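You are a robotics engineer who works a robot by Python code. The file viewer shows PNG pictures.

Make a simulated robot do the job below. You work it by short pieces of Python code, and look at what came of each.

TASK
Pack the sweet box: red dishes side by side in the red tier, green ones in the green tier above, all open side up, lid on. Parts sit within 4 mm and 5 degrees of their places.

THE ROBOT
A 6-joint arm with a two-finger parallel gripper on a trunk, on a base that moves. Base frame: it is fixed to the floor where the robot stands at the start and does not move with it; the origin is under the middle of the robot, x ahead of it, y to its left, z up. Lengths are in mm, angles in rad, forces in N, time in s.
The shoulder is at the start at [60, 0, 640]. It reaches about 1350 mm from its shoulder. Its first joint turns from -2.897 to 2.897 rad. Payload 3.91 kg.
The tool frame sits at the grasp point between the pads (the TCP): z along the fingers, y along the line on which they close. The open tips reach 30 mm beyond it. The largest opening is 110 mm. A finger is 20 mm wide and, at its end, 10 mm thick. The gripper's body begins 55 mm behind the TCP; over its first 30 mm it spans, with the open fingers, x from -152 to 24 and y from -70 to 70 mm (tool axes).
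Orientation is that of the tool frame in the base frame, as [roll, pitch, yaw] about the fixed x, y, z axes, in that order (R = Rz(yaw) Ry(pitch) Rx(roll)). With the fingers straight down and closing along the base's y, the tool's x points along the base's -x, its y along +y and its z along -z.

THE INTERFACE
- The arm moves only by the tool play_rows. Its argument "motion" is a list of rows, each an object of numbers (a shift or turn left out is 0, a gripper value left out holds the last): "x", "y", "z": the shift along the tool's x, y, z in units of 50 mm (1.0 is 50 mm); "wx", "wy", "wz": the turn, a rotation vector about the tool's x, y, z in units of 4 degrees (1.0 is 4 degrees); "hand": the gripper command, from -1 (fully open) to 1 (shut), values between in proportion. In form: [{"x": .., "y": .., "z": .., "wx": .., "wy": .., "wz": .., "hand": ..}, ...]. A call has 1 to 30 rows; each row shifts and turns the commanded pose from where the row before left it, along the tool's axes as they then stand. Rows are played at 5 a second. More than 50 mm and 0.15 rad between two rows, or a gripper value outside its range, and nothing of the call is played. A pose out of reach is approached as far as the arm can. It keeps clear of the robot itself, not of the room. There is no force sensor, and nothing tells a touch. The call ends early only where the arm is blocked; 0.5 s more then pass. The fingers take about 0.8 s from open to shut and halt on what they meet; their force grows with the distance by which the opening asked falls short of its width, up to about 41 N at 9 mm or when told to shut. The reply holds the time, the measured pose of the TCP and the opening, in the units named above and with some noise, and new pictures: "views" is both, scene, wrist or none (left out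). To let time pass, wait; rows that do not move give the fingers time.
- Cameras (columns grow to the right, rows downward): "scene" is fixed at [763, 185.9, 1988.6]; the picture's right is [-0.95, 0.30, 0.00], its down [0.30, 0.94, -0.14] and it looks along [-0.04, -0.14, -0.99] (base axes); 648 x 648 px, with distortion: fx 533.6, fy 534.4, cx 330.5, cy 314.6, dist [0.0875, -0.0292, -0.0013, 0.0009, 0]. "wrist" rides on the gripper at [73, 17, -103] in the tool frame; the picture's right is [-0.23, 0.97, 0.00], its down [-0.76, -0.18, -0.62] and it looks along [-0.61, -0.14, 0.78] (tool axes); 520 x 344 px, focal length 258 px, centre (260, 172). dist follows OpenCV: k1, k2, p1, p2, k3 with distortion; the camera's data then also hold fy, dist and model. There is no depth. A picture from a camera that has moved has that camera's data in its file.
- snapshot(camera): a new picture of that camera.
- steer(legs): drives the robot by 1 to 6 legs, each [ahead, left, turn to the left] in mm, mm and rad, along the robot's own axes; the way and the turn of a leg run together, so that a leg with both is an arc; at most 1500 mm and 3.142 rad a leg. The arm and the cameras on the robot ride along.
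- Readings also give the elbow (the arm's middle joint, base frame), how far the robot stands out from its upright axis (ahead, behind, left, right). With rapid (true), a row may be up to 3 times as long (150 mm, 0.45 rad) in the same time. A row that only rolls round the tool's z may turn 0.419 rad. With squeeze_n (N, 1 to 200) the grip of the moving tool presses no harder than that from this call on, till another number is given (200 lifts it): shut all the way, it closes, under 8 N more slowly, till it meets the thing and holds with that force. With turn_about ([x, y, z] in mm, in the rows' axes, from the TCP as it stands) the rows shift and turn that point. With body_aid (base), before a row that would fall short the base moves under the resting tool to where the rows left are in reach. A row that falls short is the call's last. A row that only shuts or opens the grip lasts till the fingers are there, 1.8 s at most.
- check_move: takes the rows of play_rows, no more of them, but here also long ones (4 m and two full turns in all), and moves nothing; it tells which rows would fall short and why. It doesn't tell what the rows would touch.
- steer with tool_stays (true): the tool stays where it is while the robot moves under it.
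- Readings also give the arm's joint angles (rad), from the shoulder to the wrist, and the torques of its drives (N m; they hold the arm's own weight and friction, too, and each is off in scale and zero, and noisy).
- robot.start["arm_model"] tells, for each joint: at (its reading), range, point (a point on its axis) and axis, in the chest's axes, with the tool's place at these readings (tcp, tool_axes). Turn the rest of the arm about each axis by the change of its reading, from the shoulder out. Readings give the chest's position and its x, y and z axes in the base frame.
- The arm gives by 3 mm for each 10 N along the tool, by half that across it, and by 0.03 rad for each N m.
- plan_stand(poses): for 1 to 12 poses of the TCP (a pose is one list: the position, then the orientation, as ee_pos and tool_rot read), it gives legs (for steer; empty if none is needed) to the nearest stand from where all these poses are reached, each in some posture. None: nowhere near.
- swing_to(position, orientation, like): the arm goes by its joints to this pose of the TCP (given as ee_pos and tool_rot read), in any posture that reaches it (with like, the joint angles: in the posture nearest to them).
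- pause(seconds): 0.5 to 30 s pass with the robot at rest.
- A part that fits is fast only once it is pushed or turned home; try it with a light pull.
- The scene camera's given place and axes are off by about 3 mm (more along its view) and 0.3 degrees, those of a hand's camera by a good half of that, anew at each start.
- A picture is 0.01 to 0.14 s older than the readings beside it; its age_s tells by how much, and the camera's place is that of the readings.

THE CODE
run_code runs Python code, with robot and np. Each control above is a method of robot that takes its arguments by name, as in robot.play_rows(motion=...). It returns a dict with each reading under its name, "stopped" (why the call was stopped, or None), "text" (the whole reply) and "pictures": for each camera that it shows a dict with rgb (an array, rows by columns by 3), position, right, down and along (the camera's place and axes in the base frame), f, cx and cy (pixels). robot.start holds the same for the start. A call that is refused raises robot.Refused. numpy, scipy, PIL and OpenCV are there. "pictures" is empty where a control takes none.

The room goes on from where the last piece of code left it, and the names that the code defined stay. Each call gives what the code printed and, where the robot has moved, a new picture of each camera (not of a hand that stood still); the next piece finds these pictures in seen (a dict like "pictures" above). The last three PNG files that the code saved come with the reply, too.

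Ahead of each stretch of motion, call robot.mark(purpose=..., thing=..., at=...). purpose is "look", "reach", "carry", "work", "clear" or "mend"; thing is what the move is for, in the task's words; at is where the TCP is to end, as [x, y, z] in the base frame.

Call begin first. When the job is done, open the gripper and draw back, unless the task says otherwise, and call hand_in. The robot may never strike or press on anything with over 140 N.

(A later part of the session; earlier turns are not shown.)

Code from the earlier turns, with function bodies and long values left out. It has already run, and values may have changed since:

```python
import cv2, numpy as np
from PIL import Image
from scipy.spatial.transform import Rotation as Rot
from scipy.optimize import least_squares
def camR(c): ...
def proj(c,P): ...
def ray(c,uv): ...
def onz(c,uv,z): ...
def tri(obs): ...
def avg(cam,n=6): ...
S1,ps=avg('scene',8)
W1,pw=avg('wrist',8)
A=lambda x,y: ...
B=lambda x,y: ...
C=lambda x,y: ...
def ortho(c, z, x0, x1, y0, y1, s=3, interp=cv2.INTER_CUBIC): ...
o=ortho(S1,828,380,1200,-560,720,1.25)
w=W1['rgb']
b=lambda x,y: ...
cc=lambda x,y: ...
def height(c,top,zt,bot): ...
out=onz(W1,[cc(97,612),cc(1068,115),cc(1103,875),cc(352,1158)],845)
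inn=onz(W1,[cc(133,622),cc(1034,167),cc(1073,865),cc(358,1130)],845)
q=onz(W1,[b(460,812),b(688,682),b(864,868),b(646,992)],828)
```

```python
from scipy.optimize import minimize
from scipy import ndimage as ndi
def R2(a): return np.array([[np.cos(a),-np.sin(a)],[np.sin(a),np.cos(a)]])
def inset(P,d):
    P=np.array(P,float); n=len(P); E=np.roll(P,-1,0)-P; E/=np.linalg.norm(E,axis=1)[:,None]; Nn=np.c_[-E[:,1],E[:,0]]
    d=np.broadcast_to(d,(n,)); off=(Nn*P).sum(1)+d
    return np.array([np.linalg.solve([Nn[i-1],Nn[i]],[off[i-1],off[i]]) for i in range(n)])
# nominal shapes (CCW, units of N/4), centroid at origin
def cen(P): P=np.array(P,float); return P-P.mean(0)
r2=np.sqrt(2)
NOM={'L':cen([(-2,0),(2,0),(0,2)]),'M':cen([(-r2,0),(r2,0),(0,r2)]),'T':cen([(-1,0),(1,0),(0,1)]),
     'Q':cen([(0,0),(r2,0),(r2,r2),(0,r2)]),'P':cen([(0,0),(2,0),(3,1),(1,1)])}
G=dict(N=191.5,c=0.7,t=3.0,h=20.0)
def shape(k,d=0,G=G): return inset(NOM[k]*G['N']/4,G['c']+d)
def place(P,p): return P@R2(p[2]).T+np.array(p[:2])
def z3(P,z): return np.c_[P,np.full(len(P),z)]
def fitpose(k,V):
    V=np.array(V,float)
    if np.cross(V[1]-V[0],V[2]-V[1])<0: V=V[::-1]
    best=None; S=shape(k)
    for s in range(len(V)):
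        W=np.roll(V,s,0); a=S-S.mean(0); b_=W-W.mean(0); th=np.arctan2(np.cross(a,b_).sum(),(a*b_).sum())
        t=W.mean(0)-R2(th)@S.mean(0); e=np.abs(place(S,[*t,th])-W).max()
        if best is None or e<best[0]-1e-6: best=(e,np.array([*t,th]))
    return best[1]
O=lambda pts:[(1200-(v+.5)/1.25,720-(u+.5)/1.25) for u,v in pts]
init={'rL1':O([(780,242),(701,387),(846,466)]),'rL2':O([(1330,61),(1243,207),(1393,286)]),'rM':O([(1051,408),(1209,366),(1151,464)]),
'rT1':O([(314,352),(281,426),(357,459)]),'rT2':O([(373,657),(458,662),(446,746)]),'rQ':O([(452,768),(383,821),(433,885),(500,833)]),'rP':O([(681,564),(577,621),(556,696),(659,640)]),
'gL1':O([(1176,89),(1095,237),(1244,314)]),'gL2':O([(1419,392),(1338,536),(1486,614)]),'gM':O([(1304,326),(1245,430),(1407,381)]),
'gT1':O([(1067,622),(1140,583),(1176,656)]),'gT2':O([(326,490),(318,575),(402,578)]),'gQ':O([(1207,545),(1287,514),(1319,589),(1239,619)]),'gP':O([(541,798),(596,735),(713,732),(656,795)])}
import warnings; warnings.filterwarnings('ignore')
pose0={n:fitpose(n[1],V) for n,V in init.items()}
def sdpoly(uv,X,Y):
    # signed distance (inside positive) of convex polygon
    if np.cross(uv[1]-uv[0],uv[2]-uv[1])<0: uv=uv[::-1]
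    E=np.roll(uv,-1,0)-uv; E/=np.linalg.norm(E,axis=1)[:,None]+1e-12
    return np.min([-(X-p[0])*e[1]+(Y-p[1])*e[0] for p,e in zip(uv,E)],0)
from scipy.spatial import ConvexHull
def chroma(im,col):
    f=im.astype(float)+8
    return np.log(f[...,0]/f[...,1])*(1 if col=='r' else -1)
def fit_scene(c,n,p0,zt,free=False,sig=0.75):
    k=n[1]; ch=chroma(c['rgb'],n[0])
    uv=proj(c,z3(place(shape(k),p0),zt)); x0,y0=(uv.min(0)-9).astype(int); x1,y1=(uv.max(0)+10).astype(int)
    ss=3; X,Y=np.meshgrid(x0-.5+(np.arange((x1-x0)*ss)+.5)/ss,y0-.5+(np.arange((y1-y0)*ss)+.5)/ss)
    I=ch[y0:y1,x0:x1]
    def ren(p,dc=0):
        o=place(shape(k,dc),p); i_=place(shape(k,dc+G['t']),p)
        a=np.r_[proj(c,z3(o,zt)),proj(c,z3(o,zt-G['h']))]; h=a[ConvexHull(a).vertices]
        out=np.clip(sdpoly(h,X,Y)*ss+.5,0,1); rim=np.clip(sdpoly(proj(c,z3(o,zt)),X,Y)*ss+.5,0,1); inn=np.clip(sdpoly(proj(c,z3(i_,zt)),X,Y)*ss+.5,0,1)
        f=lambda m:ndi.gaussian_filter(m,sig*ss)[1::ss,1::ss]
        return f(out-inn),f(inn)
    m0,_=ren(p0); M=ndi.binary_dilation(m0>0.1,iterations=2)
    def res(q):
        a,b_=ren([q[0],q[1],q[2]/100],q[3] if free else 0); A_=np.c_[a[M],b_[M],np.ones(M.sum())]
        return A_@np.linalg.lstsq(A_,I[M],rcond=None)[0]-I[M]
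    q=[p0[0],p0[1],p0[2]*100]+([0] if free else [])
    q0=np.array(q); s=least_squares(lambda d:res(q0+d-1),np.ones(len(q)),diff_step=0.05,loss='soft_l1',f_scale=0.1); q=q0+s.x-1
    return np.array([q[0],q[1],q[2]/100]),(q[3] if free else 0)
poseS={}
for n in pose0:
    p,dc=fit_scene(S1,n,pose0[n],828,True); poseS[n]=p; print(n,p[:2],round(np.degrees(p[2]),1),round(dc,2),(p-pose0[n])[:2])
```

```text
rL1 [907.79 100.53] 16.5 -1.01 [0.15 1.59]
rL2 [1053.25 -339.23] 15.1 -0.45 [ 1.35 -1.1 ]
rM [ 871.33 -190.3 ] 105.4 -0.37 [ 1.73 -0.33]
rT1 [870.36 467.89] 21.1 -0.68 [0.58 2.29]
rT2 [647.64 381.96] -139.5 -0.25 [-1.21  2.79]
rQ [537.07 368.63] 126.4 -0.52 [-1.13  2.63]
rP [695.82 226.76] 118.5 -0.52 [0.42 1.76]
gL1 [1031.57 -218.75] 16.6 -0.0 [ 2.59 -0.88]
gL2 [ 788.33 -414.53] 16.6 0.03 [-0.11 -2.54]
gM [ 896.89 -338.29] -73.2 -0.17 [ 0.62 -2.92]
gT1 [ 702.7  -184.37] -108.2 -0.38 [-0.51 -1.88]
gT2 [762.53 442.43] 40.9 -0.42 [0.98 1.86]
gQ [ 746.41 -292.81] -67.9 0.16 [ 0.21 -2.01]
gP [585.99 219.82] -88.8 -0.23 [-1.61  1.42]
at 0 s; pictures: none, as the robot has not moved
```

```python
def sample(im,uv):
    return np.stack([ndi.map_coordinates(im[...,k],[uv[...,1],uv[...,0]],order=1,mode='nearest') for k in range(im.shape[2])],-1)
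def edge_pts(c,A3,B3,rng=3.0,step=2.0,trim=0.08,feat=None,sign=0,mask=None,minc=12):
    """points on the image edge near segment A3-B3. returns uv, fraction, strength. normal = right of direction in picture"""
    a,b_=proj(c,[A3,B3]); L=np.linalg.norm(b_-a); n=max(3,int(L/step)); s=np.linspace(trim,1-trim,n)
    P=np.array(A3)[None]*(1-s[:,None])+np.array(B3)[None]*s[:,None]; uv=proj(c,P); d=(b_-a)/L; nr=np.array([-d[1],d[0]])
    im=c['rgb'].astype(float) if feat is None else feat[...,None]
    H,W=im.shape[:2]; ok=(uv[:,0]>3)&(uv[:,0]<W-4)&(uv[:,1]>3)&(uv[:,1]<H-4)
    if mask is not None:
        ui=np.clip(uv.round().astype(int),0,[W-1,H-1]); ok&=mask[ui[:,1],ui[:,0]]
    ts=np.arange(-rng-1,rng+1.01,0.125)
    pr=np.mean([sample(im,uv[:,None]+ts[None,:,None]*nr+e*d) for e in (-1,-.5,0,.5,1)],0)
    g=ndi.gaussian_filter1d(pr,4,axis=1,order=1)*8
    g=np.linalg.norm(g,axis=2) if sign==0 else sign*g[...,0]
    g[:,:8]=0; g[:,-8:]=0
    i=g.argmax(1); st=g.max(1); ok&=(st>minc)&(i>8)&(i<len(ts)-9)
    return (uv+ts[i][:,None]*nr)[ok],st[ok]
def linedist(c,A3,B3,uv):
    # distance in px from the projected line (distortion aware)
    n=np.cross(np.array(A3)-c['position'],np.array(B3)-c['position']); n/=np.linalg.norm(n)
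    r=ray(c,uv); R=camR(c); nc=R@n
    return -(r@n)/(r@R[2])/np.hypot(nc[0],nc[1])*c['f']*-1
def sq(w): return np.array([(-1,-1),(1,-1),(1,1),(-1,1)])*w/2
def draw(c,polys,s=4,box=None,fn='a.png',pts=None):
    im=c['rgb']; H,W=im.shape[:2]; x0,y0,x1,y1=box or (0,0,W,H)
    o=cv2.resize(im[y0:y1,x0:x1],None,fx=s,fy=s,interpolation=cv2.INTER_CUBIC).copy()
    for P,col in polys:
        P=np.array(P); Q=np.concatenate([np.linspace(P[i],P[(i+1)%len(P)],12) for i in range(len(P))])
        if (((Q-c['position'])@camR(c)[2])<20).any(): continue
        uv=(proj(c,Q)-[x0,y0]+.5)*s-.5
        cv2.polylines(o,[(uv*16).round().astype(np.int32)],True,col,1,cv2.LINE_AA,4)
    if pts is not None:
        for u in (pts-[x0,y0]+.5)*s-.5: cv2.circle(o,(int(u[0]*16),int(u[1]*16)),24,(255,255,0),-1,cv2.LINE_AA,4)
    if fn: Image.fromarray(o).save(fn)
    return o
def fit_sq(c,p,w,z,it=3,**kw):
    q=np.r_[p,w]
    for _ in range(it):
        V=z3(place(sq(q[3]),q),z); E=[edge_pts(c,V[i],V[(i+1)%4],**kw)[0] for i in range(4)]
        def res(q):
            V=z3(place(sq(q[3]),q),z); return np.concatenate([linedist(c,V[i],V[(i+1)%4],E[i]) for i in range(4) if len(E[i])])
        s=least_squares(res,q,loss='soft_l1',f_scale=0.3); q=s.x
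    return q,np.std(s.fun),[len(e) for e in E]
tierS={}
for n,col,p in [('red','r',[699,2,0.295]),('green','g',[855,313,0.26])]:
    q,e,k=fit_sq(S1,p,206,845,feat=chroma(S1['rgb'],col)*100,minc=2,rng=3); tierS[n]=q; print(n,q,np.degrees(q[2]),e,k)
q,e,k=fit_sq(S1,[965,-42,0.29],205,816,minc=4,rng=2.5); tierS['lid']=q; print(q,np.degrees(q[2]),e,k)
pl=[(z3(place(sq(q[3]),q),816 if n=='lid' else 845),(0,255,255)) for n,q in tierS.items()]+[(z3(place(shape(n[1]),p),828),(255,255,0)) for n,p in poseS.items()]
draw(S1,pl,3,(80,100,500,570))
# arm model
AM=robot.start['arm_model']; CH=np.array(robot.start['chest position']); CA=np.array(robot.start['chest axes']).T
JI=[0,1,3,4,5,6]
def fk(q):
    R=np.eye(3); t=np.zeros(3)
    for i in JI:
        ax=np.array(AM['axis'][i]); ax=ax/np.linalg.norm(ax); Ri=Rot.from_rotvec(ax*(q[i]-AM['at'][i])).as_matrix(); p=np.array(AM['point'][i])
        t=t+R@(p-Ri@p); R=R@Ri
    return CH+CA@(R@np.array(AM['tcp'])+t), CA@R@np.array(AM['tool_axes']).T
def Rdown(yaw): # yaw: heading of the tool's x in the base frame
    x=np.array([np.cos(yaw),np.sin(yaw),0]); z=np.array([0,0,-1.]); return np.c_[x,np.cross(z,x),z]
def ik(p,R,q0=None):
    q0=np.array(AM['at'] if q0 is None else q0,float)
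    def res(x):
        q=np.zeros(7); q[JI]=x; a,b_=fk(q); return np.r_[a-p,300*Rot.from_matrix(b_@R.T).as_rotvec()]
    s=least_squares(res,q0[JI]); q=np.zeros(7); q[JI]=s.x; return q,np.abs(s.fun).max()
print(fk(robot.start['joint angles']))
for p in [(1003,-335,850),(1003,-335,930),(981,-215,930),(880,470,930),(540,370,850),(700,0,850),(970,-47,1000)]:
    print(p,*ik(np.array(p),Rdown(np.pi)))
```

```text
red [704.91   3.78   0.3  201.49] 17.179203182578348 1.2934282276809381 [46, 46, 47, 30]
green [853.07 314.04   0.25 209.32] 14.403214571570075 0.31076115320614117 [50, 32, 52, 51]
[968.75 -44.12   0.29 204.49] 16.455449896393166 0.2925739180458494 [46, 45, 47, 45]
(array([ 533.82, -185.71, 1096.51]), array([[-1.,  0.,  0.],
       [ 0.,  1., -0.],
       [-0., -0., -1.]]))
(1003, -335, 850) [ 0.34  0.79  0.    0.81 -0.    1.54 -0.34] 3.410605131648481e-13
(1003, -335, 930) [ 0.34  0.82  0.    0.6  -0.    1.72 -0.34] 3.410605131648481e-13
(981, -215, 930) [ 0.23  0.66  0.    0.9  -0.    1.59 -0.23] 3.410605131648481e-13
(880, 470, 930) [-0.52  0.66  0.    0.9  -0.    1.59  0.52] 8.412825991399586e-12
(540, 370, 850) [-0.66  0.07  0.    1.91 -0.    1.16  0.66] 5.684341886080801e-13
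(700, 0, 850) [-0.    0.12  0.    1.84 -0.    1.17  0.  ] 6.821210263296962e-13
(970, -47, 1000) [ 0.05  0.6   0.    0.87 -0.    1.67 -0.05] 2.2737367544323206e-13
at 0 s; pictures: a.png
```

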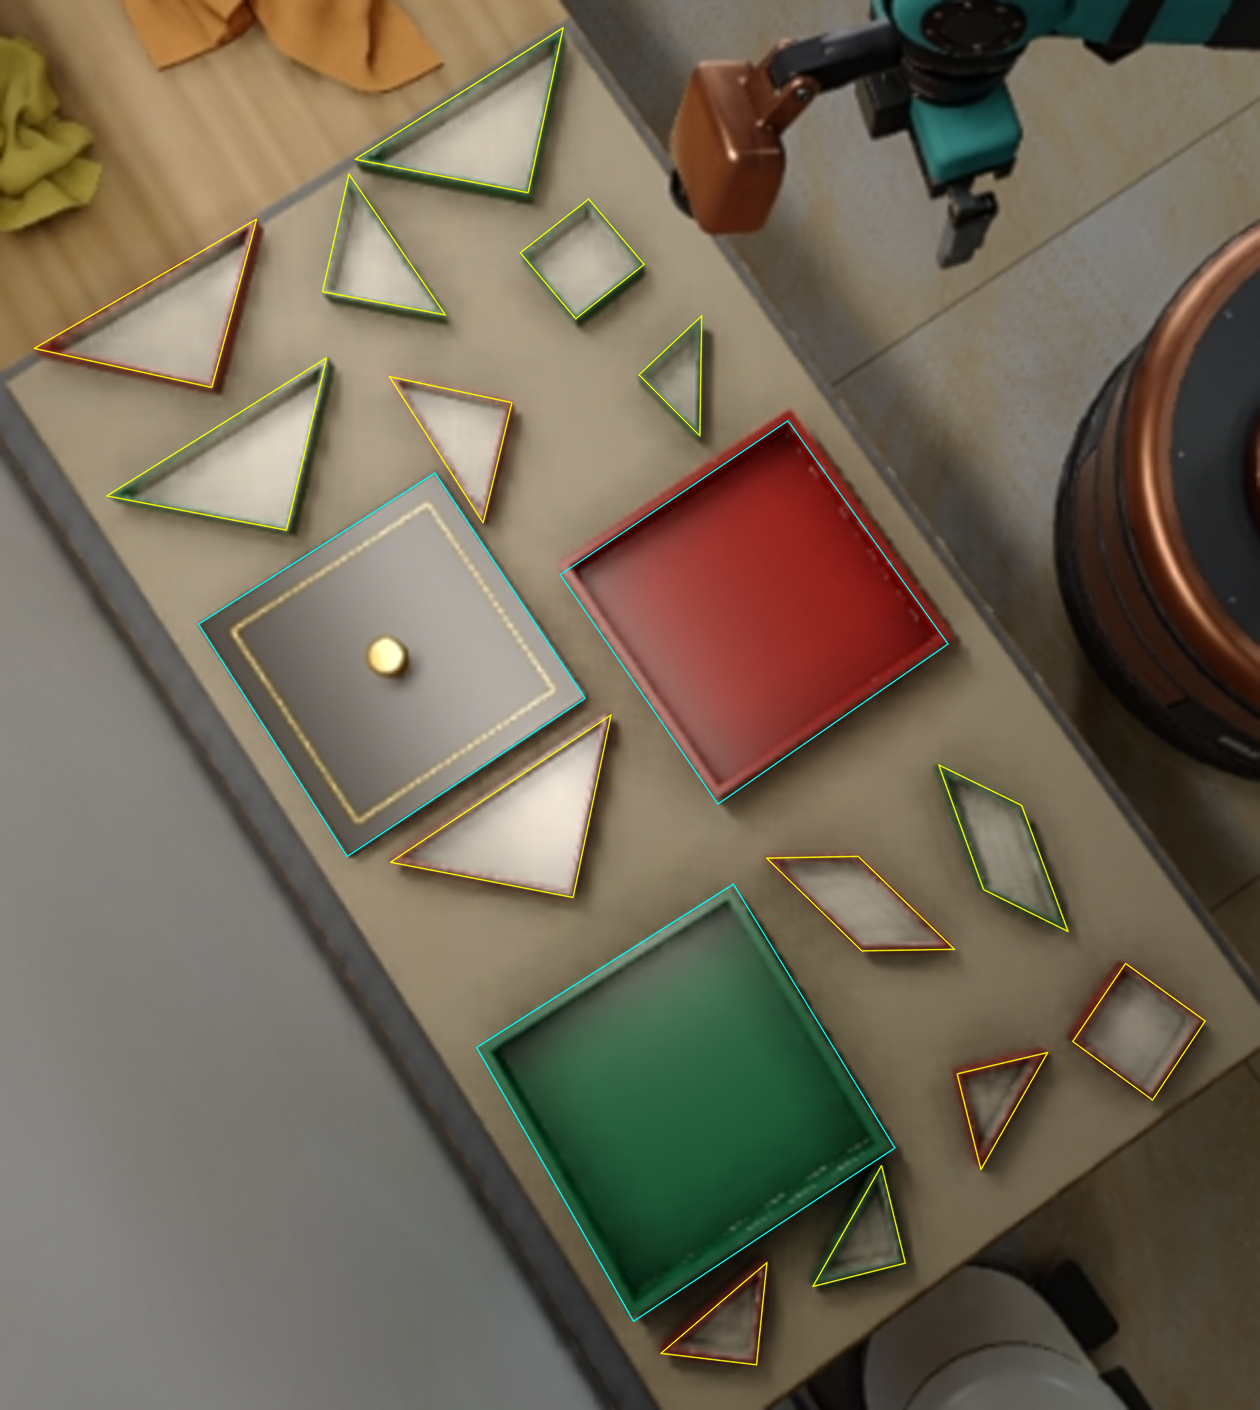

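```python
q,e,k=fit_sq(S1,[699,2,0.295],207,845,minc=4,rng=1.5); tierS['red']=q; print(q,np.degrees(q[2]),e,k)
q,e,k=fit_sq(S1,tierS['green'][:3],207,845,minc=4,rng=1.5); tierS['green']=q; print(q,np.degrees(q[2]),e,k)
SLOT={'L1':[(0,4),(0,0),(2,2)],'L2':[(4,4),(0,4),(2,2)],'P':[(0,0),(2,0),(3,1),(1,1)],'M':[(4,2),(2,0),(4,0)],'T1':[(1,1),(3,1),(2,2)],'T2':[(4,2),(4,4),(3,3)],'Q':[(2,2),(3,1),(4,2),(3,3)]}
def slotpose(s,tp,N=None,sym=0):
    N=N or G['N']; V=np.roll((np.array(SLOT[s],float)-2),-sym,0); S=NOM[s[0]]
    a=S; b_=V-V.mean(0); th=np.arctan2(np.cross(a,b_).sum(),(a*b_).sum()); assert np.abs(a@R2(th).T-b_).max()<1e-6,s
    return np.r_[R2(tp[2])@(V.mean(0)*N/4)+tp[:2],th+tp[2]]
def wrap(a): return (a+np.pi)%(2*np.pi)-np.pi
def gripframe(k,e,f,flip):
    # in the dish frame: point on wall e at fraction f, heading of tool x
    S=shape(k,G['t']/2); A_,B_=S[e],S[(e+1)%len(S)]; d=B_-A_
    p=A_+f*d if f is not None else np.zeros(2)
    return np.r_[p,np.arctan2(d[1],d[0])+np.pi*flip]
def comp(a,b_): return np.r_[R2(a[2])@b_[:2]+a[:2],a[2]+b_[2]]
def inv(a): return np.r_[-R2(-a[2])@a[:2],-a[2]]
# slot: list of (edge index in slot, fraction, sym)
GR={'L1':[(2,.42,0),(1,.58,0)],'L2':[(2,.42,0)],'P':[(2,.62,0),(0,.62,2)],'M':[(0,.33,0)],'T1':[(1,.62,0)],'T2':[(2,.38,0)],'Q':[(0,None,s) for s in range(4)]}
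WN=np.array([0.958,0.285])
def okpose(g):
    az=np.arctan2(g[1],g[0]-60); q7=wrap(np.pi+az-g[2])
    if abs(q7)>2.6 or np.hypot(g[0]-60,g[1])>1012: return None
    body=place(np.array([(-185,-45),(-185,45),(95,-75),(95,75)]),g)
    if (body@WN).max()>1045: return None
    return np.pi+az-q7
import itertools
def plan(col,r,start):
    tp=tierS['red'][:3]+[0,0,r*np.pi/2]; best=None
    for La,Lb in itertools.permutations(['L1','L2']):
      for Ta,Tb in itertools.permutations(['T1','T2']):
        for order in itertools.permutations(['P','M','T1','T2']):
            if order.index('P')>order.index('T1'): continue
            if order.index('M')>order.index('T1'): continue
            names={'L1':La,'L2':Lb,'T1':Ta,'T2':Tb,'P':'P','M':'M','Q':'Q'}
            st=[(0,start,[])]
            for s in ['L1','L2',*order,'Q']:
                n=col+names[s]; new=[]
                for e,f,sym in GR[s]:
                    for flip in (0,1):
                      for e_ in ([e] if s!='Q' else [0,1]):
                        gf=gripframe(s[0],e_,f,flip); a=comp(poseS[n],gf); b_=comp(slotpose(s,tp,sym=sym),gf)
                        ya,yb=okpose(a),okpose(b_)
                        if ya is None or yb is None: continue
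                        a[2]=ya;b_[2]=yb
                        cst=lambda u,v:max(np.linalg.norm(u[:2]-v[:2])/50+2,abs(u[2]-v[2])/.15)+abs(u[2]-v[2])
                        c0,_,pl=min(((c+cst(p,a),p,pl) for c,p,pl in st),key=lambda x:x[0])
                        new.append((c0+cst(a,b_),b_,pl+[(s,n,e_,f,sym,flip,a,b_)]))
                st=new
                if not st: break
            if st:
                m=min(st,key=lambda x:x[0])
                if best is None or m[0]<best[0]: best=m
    return best
PL={}
for col in 'rg':
    for r in range(4):
        b_=plan(col,r,np.array([536,-185,np.pi]) if col=='r' else np.array([605,-27,1.87])); PL[col,r]=b_
        if b_:
            print(col,r,round(b_[0],1))
            for s,n,e,f,sym,flip,a,bb in b_[2]: print('   ',s,n,e,f,sym,flip,a[:2].round(),round(np.degrees(a[2])),bb[:2].round(),round(np.degrees(bb[2])))
```

```text
[696.84   2.91   0.29 205.98] 16.73118238484226 0.6369733857403832 [47, 0, 37, 45]
[854.55 313.48   0.25 207.31] 14.333109516123264 0.15026260383553758 [50, 52, 51, 49]
g 0 157.7
    L1 gL2 1 0.58 0 0 [ 818. -382.] 152 [668. -45.] 62
    L2 gL1 2 0.42 0 1 [ 989. -208.] 62 [721.  53.] 242
    T2 gT2 2 0.38 0 0 [742. 441.] 266 [752.  53.] 332
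    P gP 0 0.62 2 0 [564. 230.] 271 [699. -49.] 197
    M gM 0 0.33 0 1 [ 871. -324.] 107 [768. -12.] 62
    T1 gT1 1 0.62 0 0 [ 710. -204.] 27 [718. -11.] 152
    Q gQ 0 None 0 1 [ 746. -293.] 112 [743.  17.] 152
g 1 170.9
    L1 gL1 2 0.42 0 1 [ 989. -208.] 62 [672. -47.] 62
    L2 gL2 2 0.42 0 0 [ 745. -404.] 242 [647.  27.] 152
    P gP 0 0.62 2 1 [564. 230.] 91 [749.   5.] 107
    M gM 0 0.33 0 1 [ 871. -324.] 107 [711.  75.] 152
    T2 gT2 2 0.38 0 1 [742. 441.] 86 [647.  58.] 242
    T1 gT1 1 0.62 0 1 [ 710. -204.] 207 [711.  24.] 62
    Q gQ 1 None 3 0 [ 746. -293.] 22 [683.  49.] 62
g 2 146.8
    L1 gL2 2 0.42 0 1 [ 745. -404.] 62 [747. -22.] 152
    L2 gL1 2 0.42 0 1 [ 989. -208.] 62 [672. -47.] 62
    M gM 0 0.33 0 1 [ 871. -324.] 107 [625.  17.] 242
    P gP 2 0.62 0 1 [608. 209.] 271 [695.  55.] 197
    T2 gT2 2 0.38 0 0 [742. 441.] 266 [642. -47.] 152
    T1 gT1 1 0.62 0 1 [ 710. -204.] 207 [676.  17.] 152
    Q gQ 0 None 2 1 [ 746. -293.] 112 [651. -11.] 152
g 3 163.9
    L1 gL2 2 0.42 0 0 [ 745. -404.] 242 [721.  53.] 62
    L2 gL1 2 0.42 0 1 [ 989. -208.] 62 [747. -22.] 152
    T2 gT2 2 0.38 0 0 [742. 441.] 266 [747. -52.] 242
    P gP 2 0.62 0 1 [608. 209.] 271 [645.   1.] 287
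    M gM 0 0.33 0 0 [ 871. -324.] 287 [682. -69.] 152
    T1 gT1 1 0.62 0 1 [ 710. -204.] 207 [683. -18.] 242
    Q gQ 1 None 1 1 [ 746. -293.] 202 [711. -43.] 242
at 0 s; pictures: none, as the robot has not moved
```

```python
Image.fromarray(S1['rgb'][500:648,250:480]).resize((1380,888),Image.BICUBIC).save('b.png')
e_=robot.start['ee_pos']; Rt=Rot.from_euler('xyz',robot.start['tool_rot']).as_matrix()
T=lambda P:np.array(P,float)@Rt.T+e_
pl=[(T([(-152,-70,z),(24,-70,z),(24,70,z),(-152,70,z)]),(255,255,0)) for z in (-55,-85)]
pl+=[(T([(-10,y,30),(10,y,30),(10,y,-55),(-10,y,-55)]),(255,0,255)) for y in (55,-55)]
pl+=[(T([(68,12,-103),(78,12,-103),(78,22,-103),(68,22,-103)]),(0,255,0))]
draw(S1,pl,6,(290,20,480,200))
for uv in [(347,567),(392,645),(357,565),(402,645)]: 
    P=onz(S1,uv,0)[0]; print(P,P[:2]@WN)
for uv in [(303,595),(75,231)]: 
    P=onz(S1,uv,808)[0]; print(P,P[:2]@WN)
```

```text
[889.41 772.87   0.  ] 1072.3194698964312
[ 819.2  1047.32   -0.  ] 1083.2747734601066
[854.3  777.19   0.  ] 1039.9166904582949
[ 787.03 1057.2     0.  ] 1055.275627048215
[939.84 557.11 808.  ] 1059.1434937570054
[1201.05 -329.6   808.  ] 1056.6690886546703
at 0 s; pictures: b.png, a.png
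```

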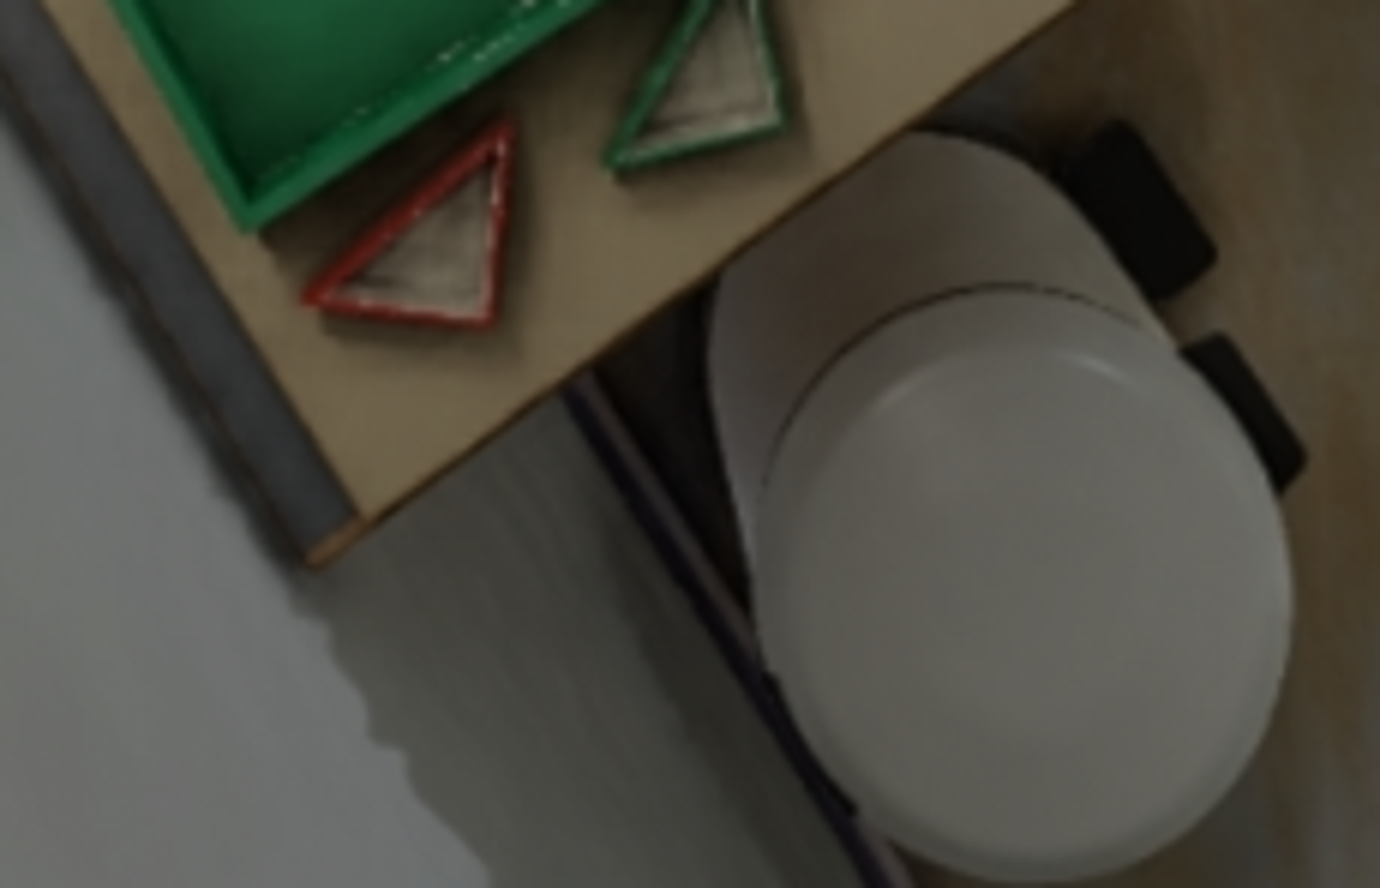

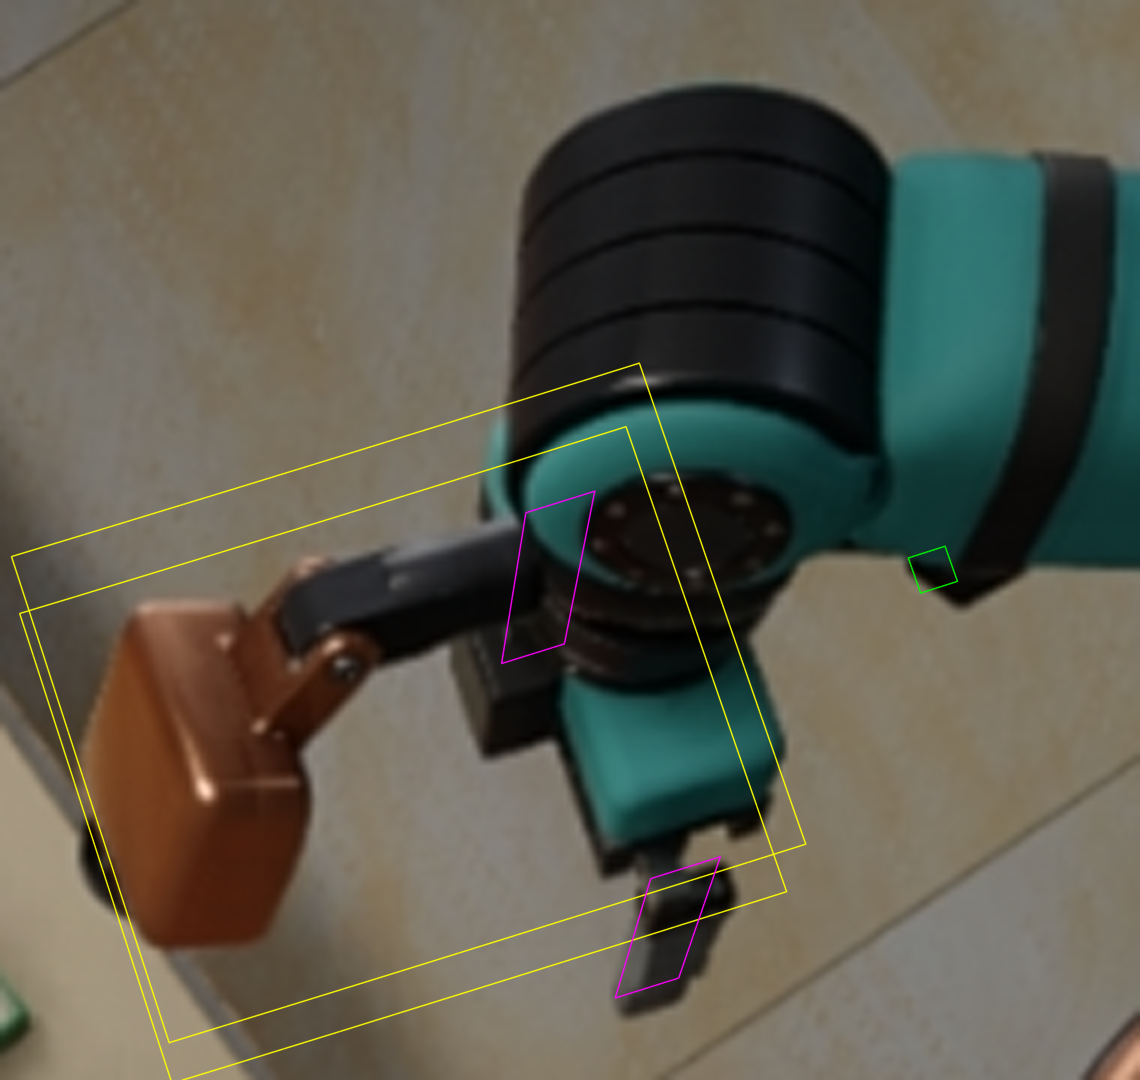

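```python
BODY=np.array([(-165,-45),(-165,45),(24,75),(24,-75),(95,-8),(95,42),(-24,75),(-24,-75)])*[1,-1]
def okpose(g):
    az=np.arctan2(g[1],g[0]-60); q7=wrap(np.pi+az-g[2])
    if abs(q7)>2.65 or np.hypot(g[0]-60,g[1])>1012: return None
    if (place(BODY,g)@WN).max()>1048: return None
    return np.pi+az-q7
for col in 'r':
    for r in range(4):
        b_=plan(col,r,np.array([536,-185,np.pi])); PL[col,r]=b_
        if b_:
            print(col,r,round(b_[0],1))
            for s,n,e,f,sym,flip,a,bb in b_[2]: print('   ',s,n,e,f,sym,flip,a[:2].round(),round(np.degrees(a[2])),bb[:2].round(),round(np.degrees(bb[2])),round((place(BODY,a)@WN).max()))
```

```text
r 0 195.6
    L1 rL1 2 0.42 0 0 [865. 112.] 241 [647.  27.] 152 1009
    L2 rL2 2 0.42 0 0 [1011. -327.] 240 [721.  53.] 62 1025
    T2 rT1 2 0.38 0 1 [851. 474.] 66 [752.  53.] 152 1044
    P rP 0 0.62 2 0 [720. 227.] 119 [699. -49.] 197 833
    M rM 0 0.33 0 0 [ 897. -205.] 105 [768. -12.] 242 876
    T1 rT2 1 0.62 0 0 [644. 362.] 356 [718. -11.] 152 811
    Q rQ 0 None 2 0 [537. 369.] 126 [743.  17.] 152 718
r 1 163.0
    L1 rL2 2 0.42 0 0 [1011. -327.] 240 [672. -47.] 242 1025
    L2 rL1 2 0.42 0 0 [865. 112.] 241 [647.  27.] 152 1009
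    T2 rT1 2 0.38 0 1 [851. 474.] 66 [647.  58.] 242 1044
    P rP 2 0.62 0 0 [671. 226.] 299 [749.   5.] 287 786
    M rM 0 0.33 0 1 [ 897. -205.] 285 [711.  75.] 152 876
    T1 rT2 1 0.62 0 1 [644. 362.] 176 [711.  24.] 62 890
    Q rQ 0 None 1 0 [537. 369.] 126 [683.  49.] 152 718
r 3 153.3
    L1 rL2 2 0.42 0 0 [1011. -327.] 240 [721.  53.] 62 1025
    L2 rL1 2 0.42 0 1 [865. 112.] 61 [747. -22.] 152 957
    P rP 0 0.62 2 0 [720. 227.] 119 [645.   1.] 107 833
    T2 rT1 2 0.38 0 1 [851. 474.] 66 [747. -52.] 62 1044
    M rM 0 0.33 0 0 [ 897. -205.] 105 [682. -69.] 152 876
    T1 rT2 1 0.62 0 1 [644. 362.] 176 [683. -18.] 242 890
    Q rQ 1 None 3 0 [537. 369.] 216 [711. -43.] 242 790
at 0 s; pictures: none, as the robot has not moved
```

```python
def meas(r): return np.array(r['ee_pos'],float), Rot.from_euler('xyz',r['tool_rot']).as_matrix()
ST=dict(p=meas(robot.start)[0],R=meas(robot.start)[1],yaw=np.pi,w=110.0,last=robot.start)
LOG=[]
def yawof(R,near): return near+wrap(np.arctan2(R[1,0]-R[0,1]*-1*0,R[0,0])-near)
def path(wps,rad=35,vmax=46,acc=16,vend=None):
    K=50/0.15; P=np.array([[*ST['p'],ST['yaw']]]+[list(w) for w in wps],float); P[:,3]*=K
    nrm=lambda d:np.maximum(np.linalg.norm(d[...,:3],axis=-1),np.abs(d[...,3]))
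    pts=[P[0]]
    for i in range(1,len(P)-1):
        a,b_=P[i-1]-P[i],P[i+1]-P[i]; la,lb=nrm(a),nrm(b_)
        if la<1e-6 or lb<1e-6: continue
        ri=rad[i-1] if np.ndim(rad) else rad
        ra=min(ri*2,la*(.5 if i>1 else 1),ri if la<100 else ri*2); rb=min(ri*2,lb*(.5 if i<len(P)-2 else 1),ri if lb<100 else ri*2)
        A_,B_=P[i]+a/la*ra,P[i]+b_/lb*rb
        for t in np.linspace(0,1,15): pts.append((1-t)**2*A_+2*t*(1-t)*P[i]+t*t*B_)
    pts.append(P[-1]); pts=np.array(pts); s=np.r_[0,np.cumsum(nrm(np.diff(pts,axis=0)))]; L=s[-1]
    for n in range(1,200):
        v=np.minimum(vmax,np.minimum(acc*(np.arange(n)+.7),(vend or acc)*(n-np.arange(n)-.5)))
        if v.sum()>=L: break
    ss=np.cumsum(v)/v.sum()*L
    out=np.array([np.interp(ss,s,pts[:,k]) for k in range(4)]).T; out[:,3]/=K
    return out
def rows_for(poses,ws=None,tilt=None):
    p,R=ST['p'].copy(),ST['R'].copy(); rows=[]
    for i,q in enumerate(poses):
        Rn=Rdown(q[3]); 
        if tilt is not None: Rn=Rn@Rot.from_rotvec(tilt[i] if np.ndim(tilt)==2 else tilt).as_matrix()
        d=R.T@(q[:3]-p)/50; w=np.degrees(Rot.from_matrix(R.T@Rn).as_rotvec())/4
        row=dict(x=d[0],y=d[1],z=d[2],wx=w[0],wy=w[1],wz=w[2]); row={k:float(v) for k,v in row.items()}
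        if ws is not None: row['hand']=float(np.clip(1-ws[i]/55,-1,1))
        rows.append(row); p,R=q[:3].copy(),Rn
    return rows,p,R
def report(r):
    p,R=meas(r); e=np.degrees(Rot.from_matrix(R@ST['R'].T).as_rotvec())
    print('t',r['t'],'pos',p,'err',p-ST['p'],'rot err deg',e,'w',r['width'],'stopped',r['stopped'],'tq',r['joint torques'])
def play(poses,ws=None,tilt=None,views='wrist',**kw):
    for k in range(0,len(poses),30):
        sl=slice(k,k+30)
        rows,p,R=rows_for(poses[sl],None if ws is None else ws[sl],tilt[sl] if np.ndim(tilt)==2 else tilt)
        r=robot.play_rows(motion=rows,views=views if k+30>=len(poses) else 'none',**kw)
        ST.update(p=p,R=R,yaw=poses[sl][-1][3],last=r)
        if ws is not None: ST['w']=ws[sl][-1]
        report(r); LOG.append(r)
        if r['stopped']: print(r['text']); raise RuntimeError('stopped')
    return r
def go(wps,w=None,wspan=(0.15,0.7),tilt=None,**kw):
    pk={k:kw.pop(k) for k in ('rad','vmax','acc','vend') if k in kw}
    poses=path(wps,**pk); ws=None
    if w is not None: ws=ST['w']+(w-ST['w'])*np.clip((np.arange(1,len(poses)+1)/len(poses)-wspan[0])/(wspan[1]-wspan[0]),0,1)
    return play(poses,ws,tilt,**kw)
RP=PL['r',3][2]
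s,n,e,f,sym,flip,a,bb=RP[0]
wps=[(a[0]-60,a[1]+20,935,a[2]),(a[0],a[1],888,a[2])]
ps_=path(wps); print(ps_)
print(robot.check_move(motion=rows_for(ps_)[0])['text'])
robot.mark(purpose='reach',thing='red large triangle dish',at=[float(a[0]),float(a[1]),846])
r=go(wps,w=22)
print(r['text'])
```

```text
[[ 546.16 -188.41 1090.52    3.17]
 [ 569.37 -195.22 1081.6     3.22]
 [ 606.24 -206.05 1067.42    3.32]
 [ 645.49 -217.58 1052.33    3.42]
 [ 684.75 -229.11 1037.24    3.52]
 [ 724.01 -240.64 1022.14    3.62]
 [ 763.26 -252.16 1007.05    3.72]
 [ 802.52 -263.69  991.96    3.82]
 [ 841.77 -275.22  976.86    3.92]
 [ 881.03 -286.75  961.77    4.01]
 [ 920.   -298.28  945.95    4.11]
 [ 957.62 -309.75  927.17    4.18]
 [ 987.55 -319.49  906.1     4.19]
 [1004.87 -325.27  892.52    4.19]
 [1010.65 -327.19  888.      4.19]]
every row is in reach
t 4.2 pos [1009.  -326.6  889.1] err [-1.65  0.59  1.1 ] rot err deg [ 0.1  -0.29 -0.16] w 22.3 stopped None tq [3.35, -64.69, -0.45, -20.9, 0.72, -0.09, -0.35]
t: 4.2
ee_pos: [1009.0, -326.6, 889.1]
tool_rot: [-3.138, 0.004, -2.095]
width: 22.3
joint angles: [0.332, 0.787, 0.0, 0.728, 0.003, 1.616, -1.375]
joint torques: [3.35, -64.69, -0.45, -20.9, 0.72, -0.09, -0.35]
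elbow: [489.0, -147.0, 1022.1]
joints allow a turn about the tool's z of: [4.363, -1.571]
robot x, y, heading: [2.4, 0.7, -0.005]
stands out: [1105.0, 304.0, 305.0, 407.0]
chest position: [63.3, -0.4, 639.8]
chest axes: [[1.0, 0.0, -0.006], [0.0, 1.0, 0.0017], [0.006, -0.0017, 1.0]]
at 4 s; pictures: scene, wrist
```

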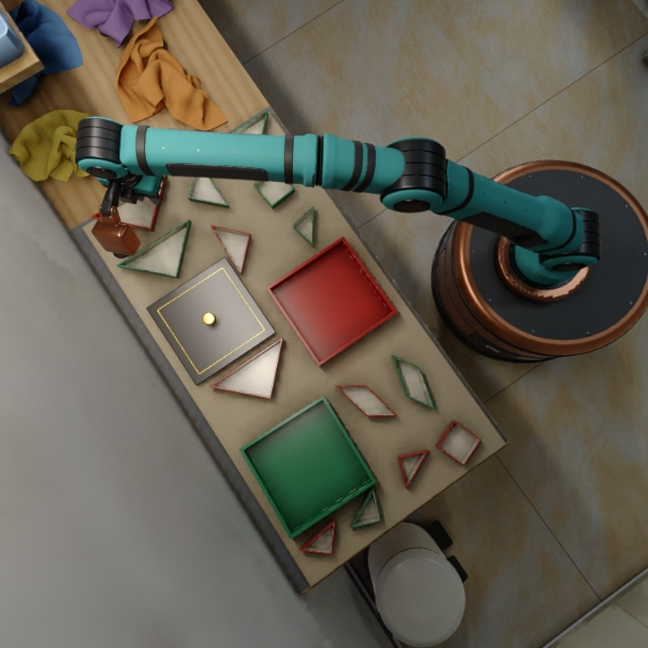

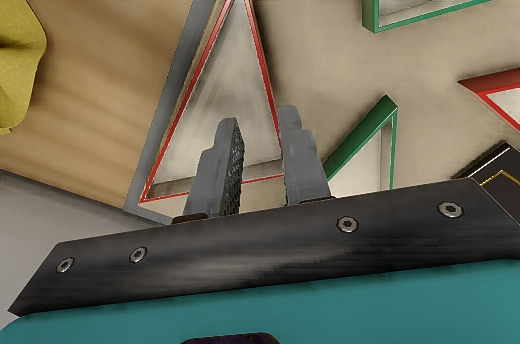

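```python
W2,pw=avg('wrist',4)
print([p['pictures']['wrist']['position'] for p in pw], seen['wrist']['position'], r['pictures']['wrist']['position'])
def toolcam(r):
    c=r['pictures']['wrist']; p,R=meas(r); return R.T@(c['position']-p), camR(c)@R
print(toolcam(r)); print(toolcam(robot.start))
CP,CRt=toolcam(robot.start)
def toolof(c):
    R=camR(c).T@CRt; return c['position']-R@CP,R
def fingers(c,w):
    p,R=toolof(c); T=lambda P:np.array(P,float)@R.T+p
    return [(T([(-10,y,30),(10,y,30),(10,y,-20),(-10,y,-20)]),(255,0,255)) for y in (w/2,-w/2)]
pl=[(z3(place(shape(n[1],d),p),828),(255,255,0)) for n,p in poseS.items() for d in (0,3)]+fingers(W2,22.3)
draw(W2,pl,4,(120,0,520,260))
draw(W2,[],6,(120,0,340,230),'b.png')
draw(W2,[],6,(310,0,520,220),'c.png');
```

```text
[array([ 958.7, -382.2,  991.7]), array([ 958.7, -382.2,  991.7]), array([ 958.7, -382.2,  991.7]), array([ 958.7, -382.2,  991.7])] [ 958.7 -382.2  991.7] [ 958.7 -382.2  991.7]
(array([  72.9 ,   15.35, -102.95]), array([[-0.23,  0.97, -0.  ],
       [-0.76, -0.18, -0.62],
       [-0.61, -0.14,  0.78]]))
(array([  71.9 ,   15.38, -103.67]), array([[-0.23,  0.97, -0.  ],
       [-0.76, -0.18, -0.62],
       [-0.61, -0.14,  0.78]]))
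at 4 s; pictures: a.png, b.png, c.png
```

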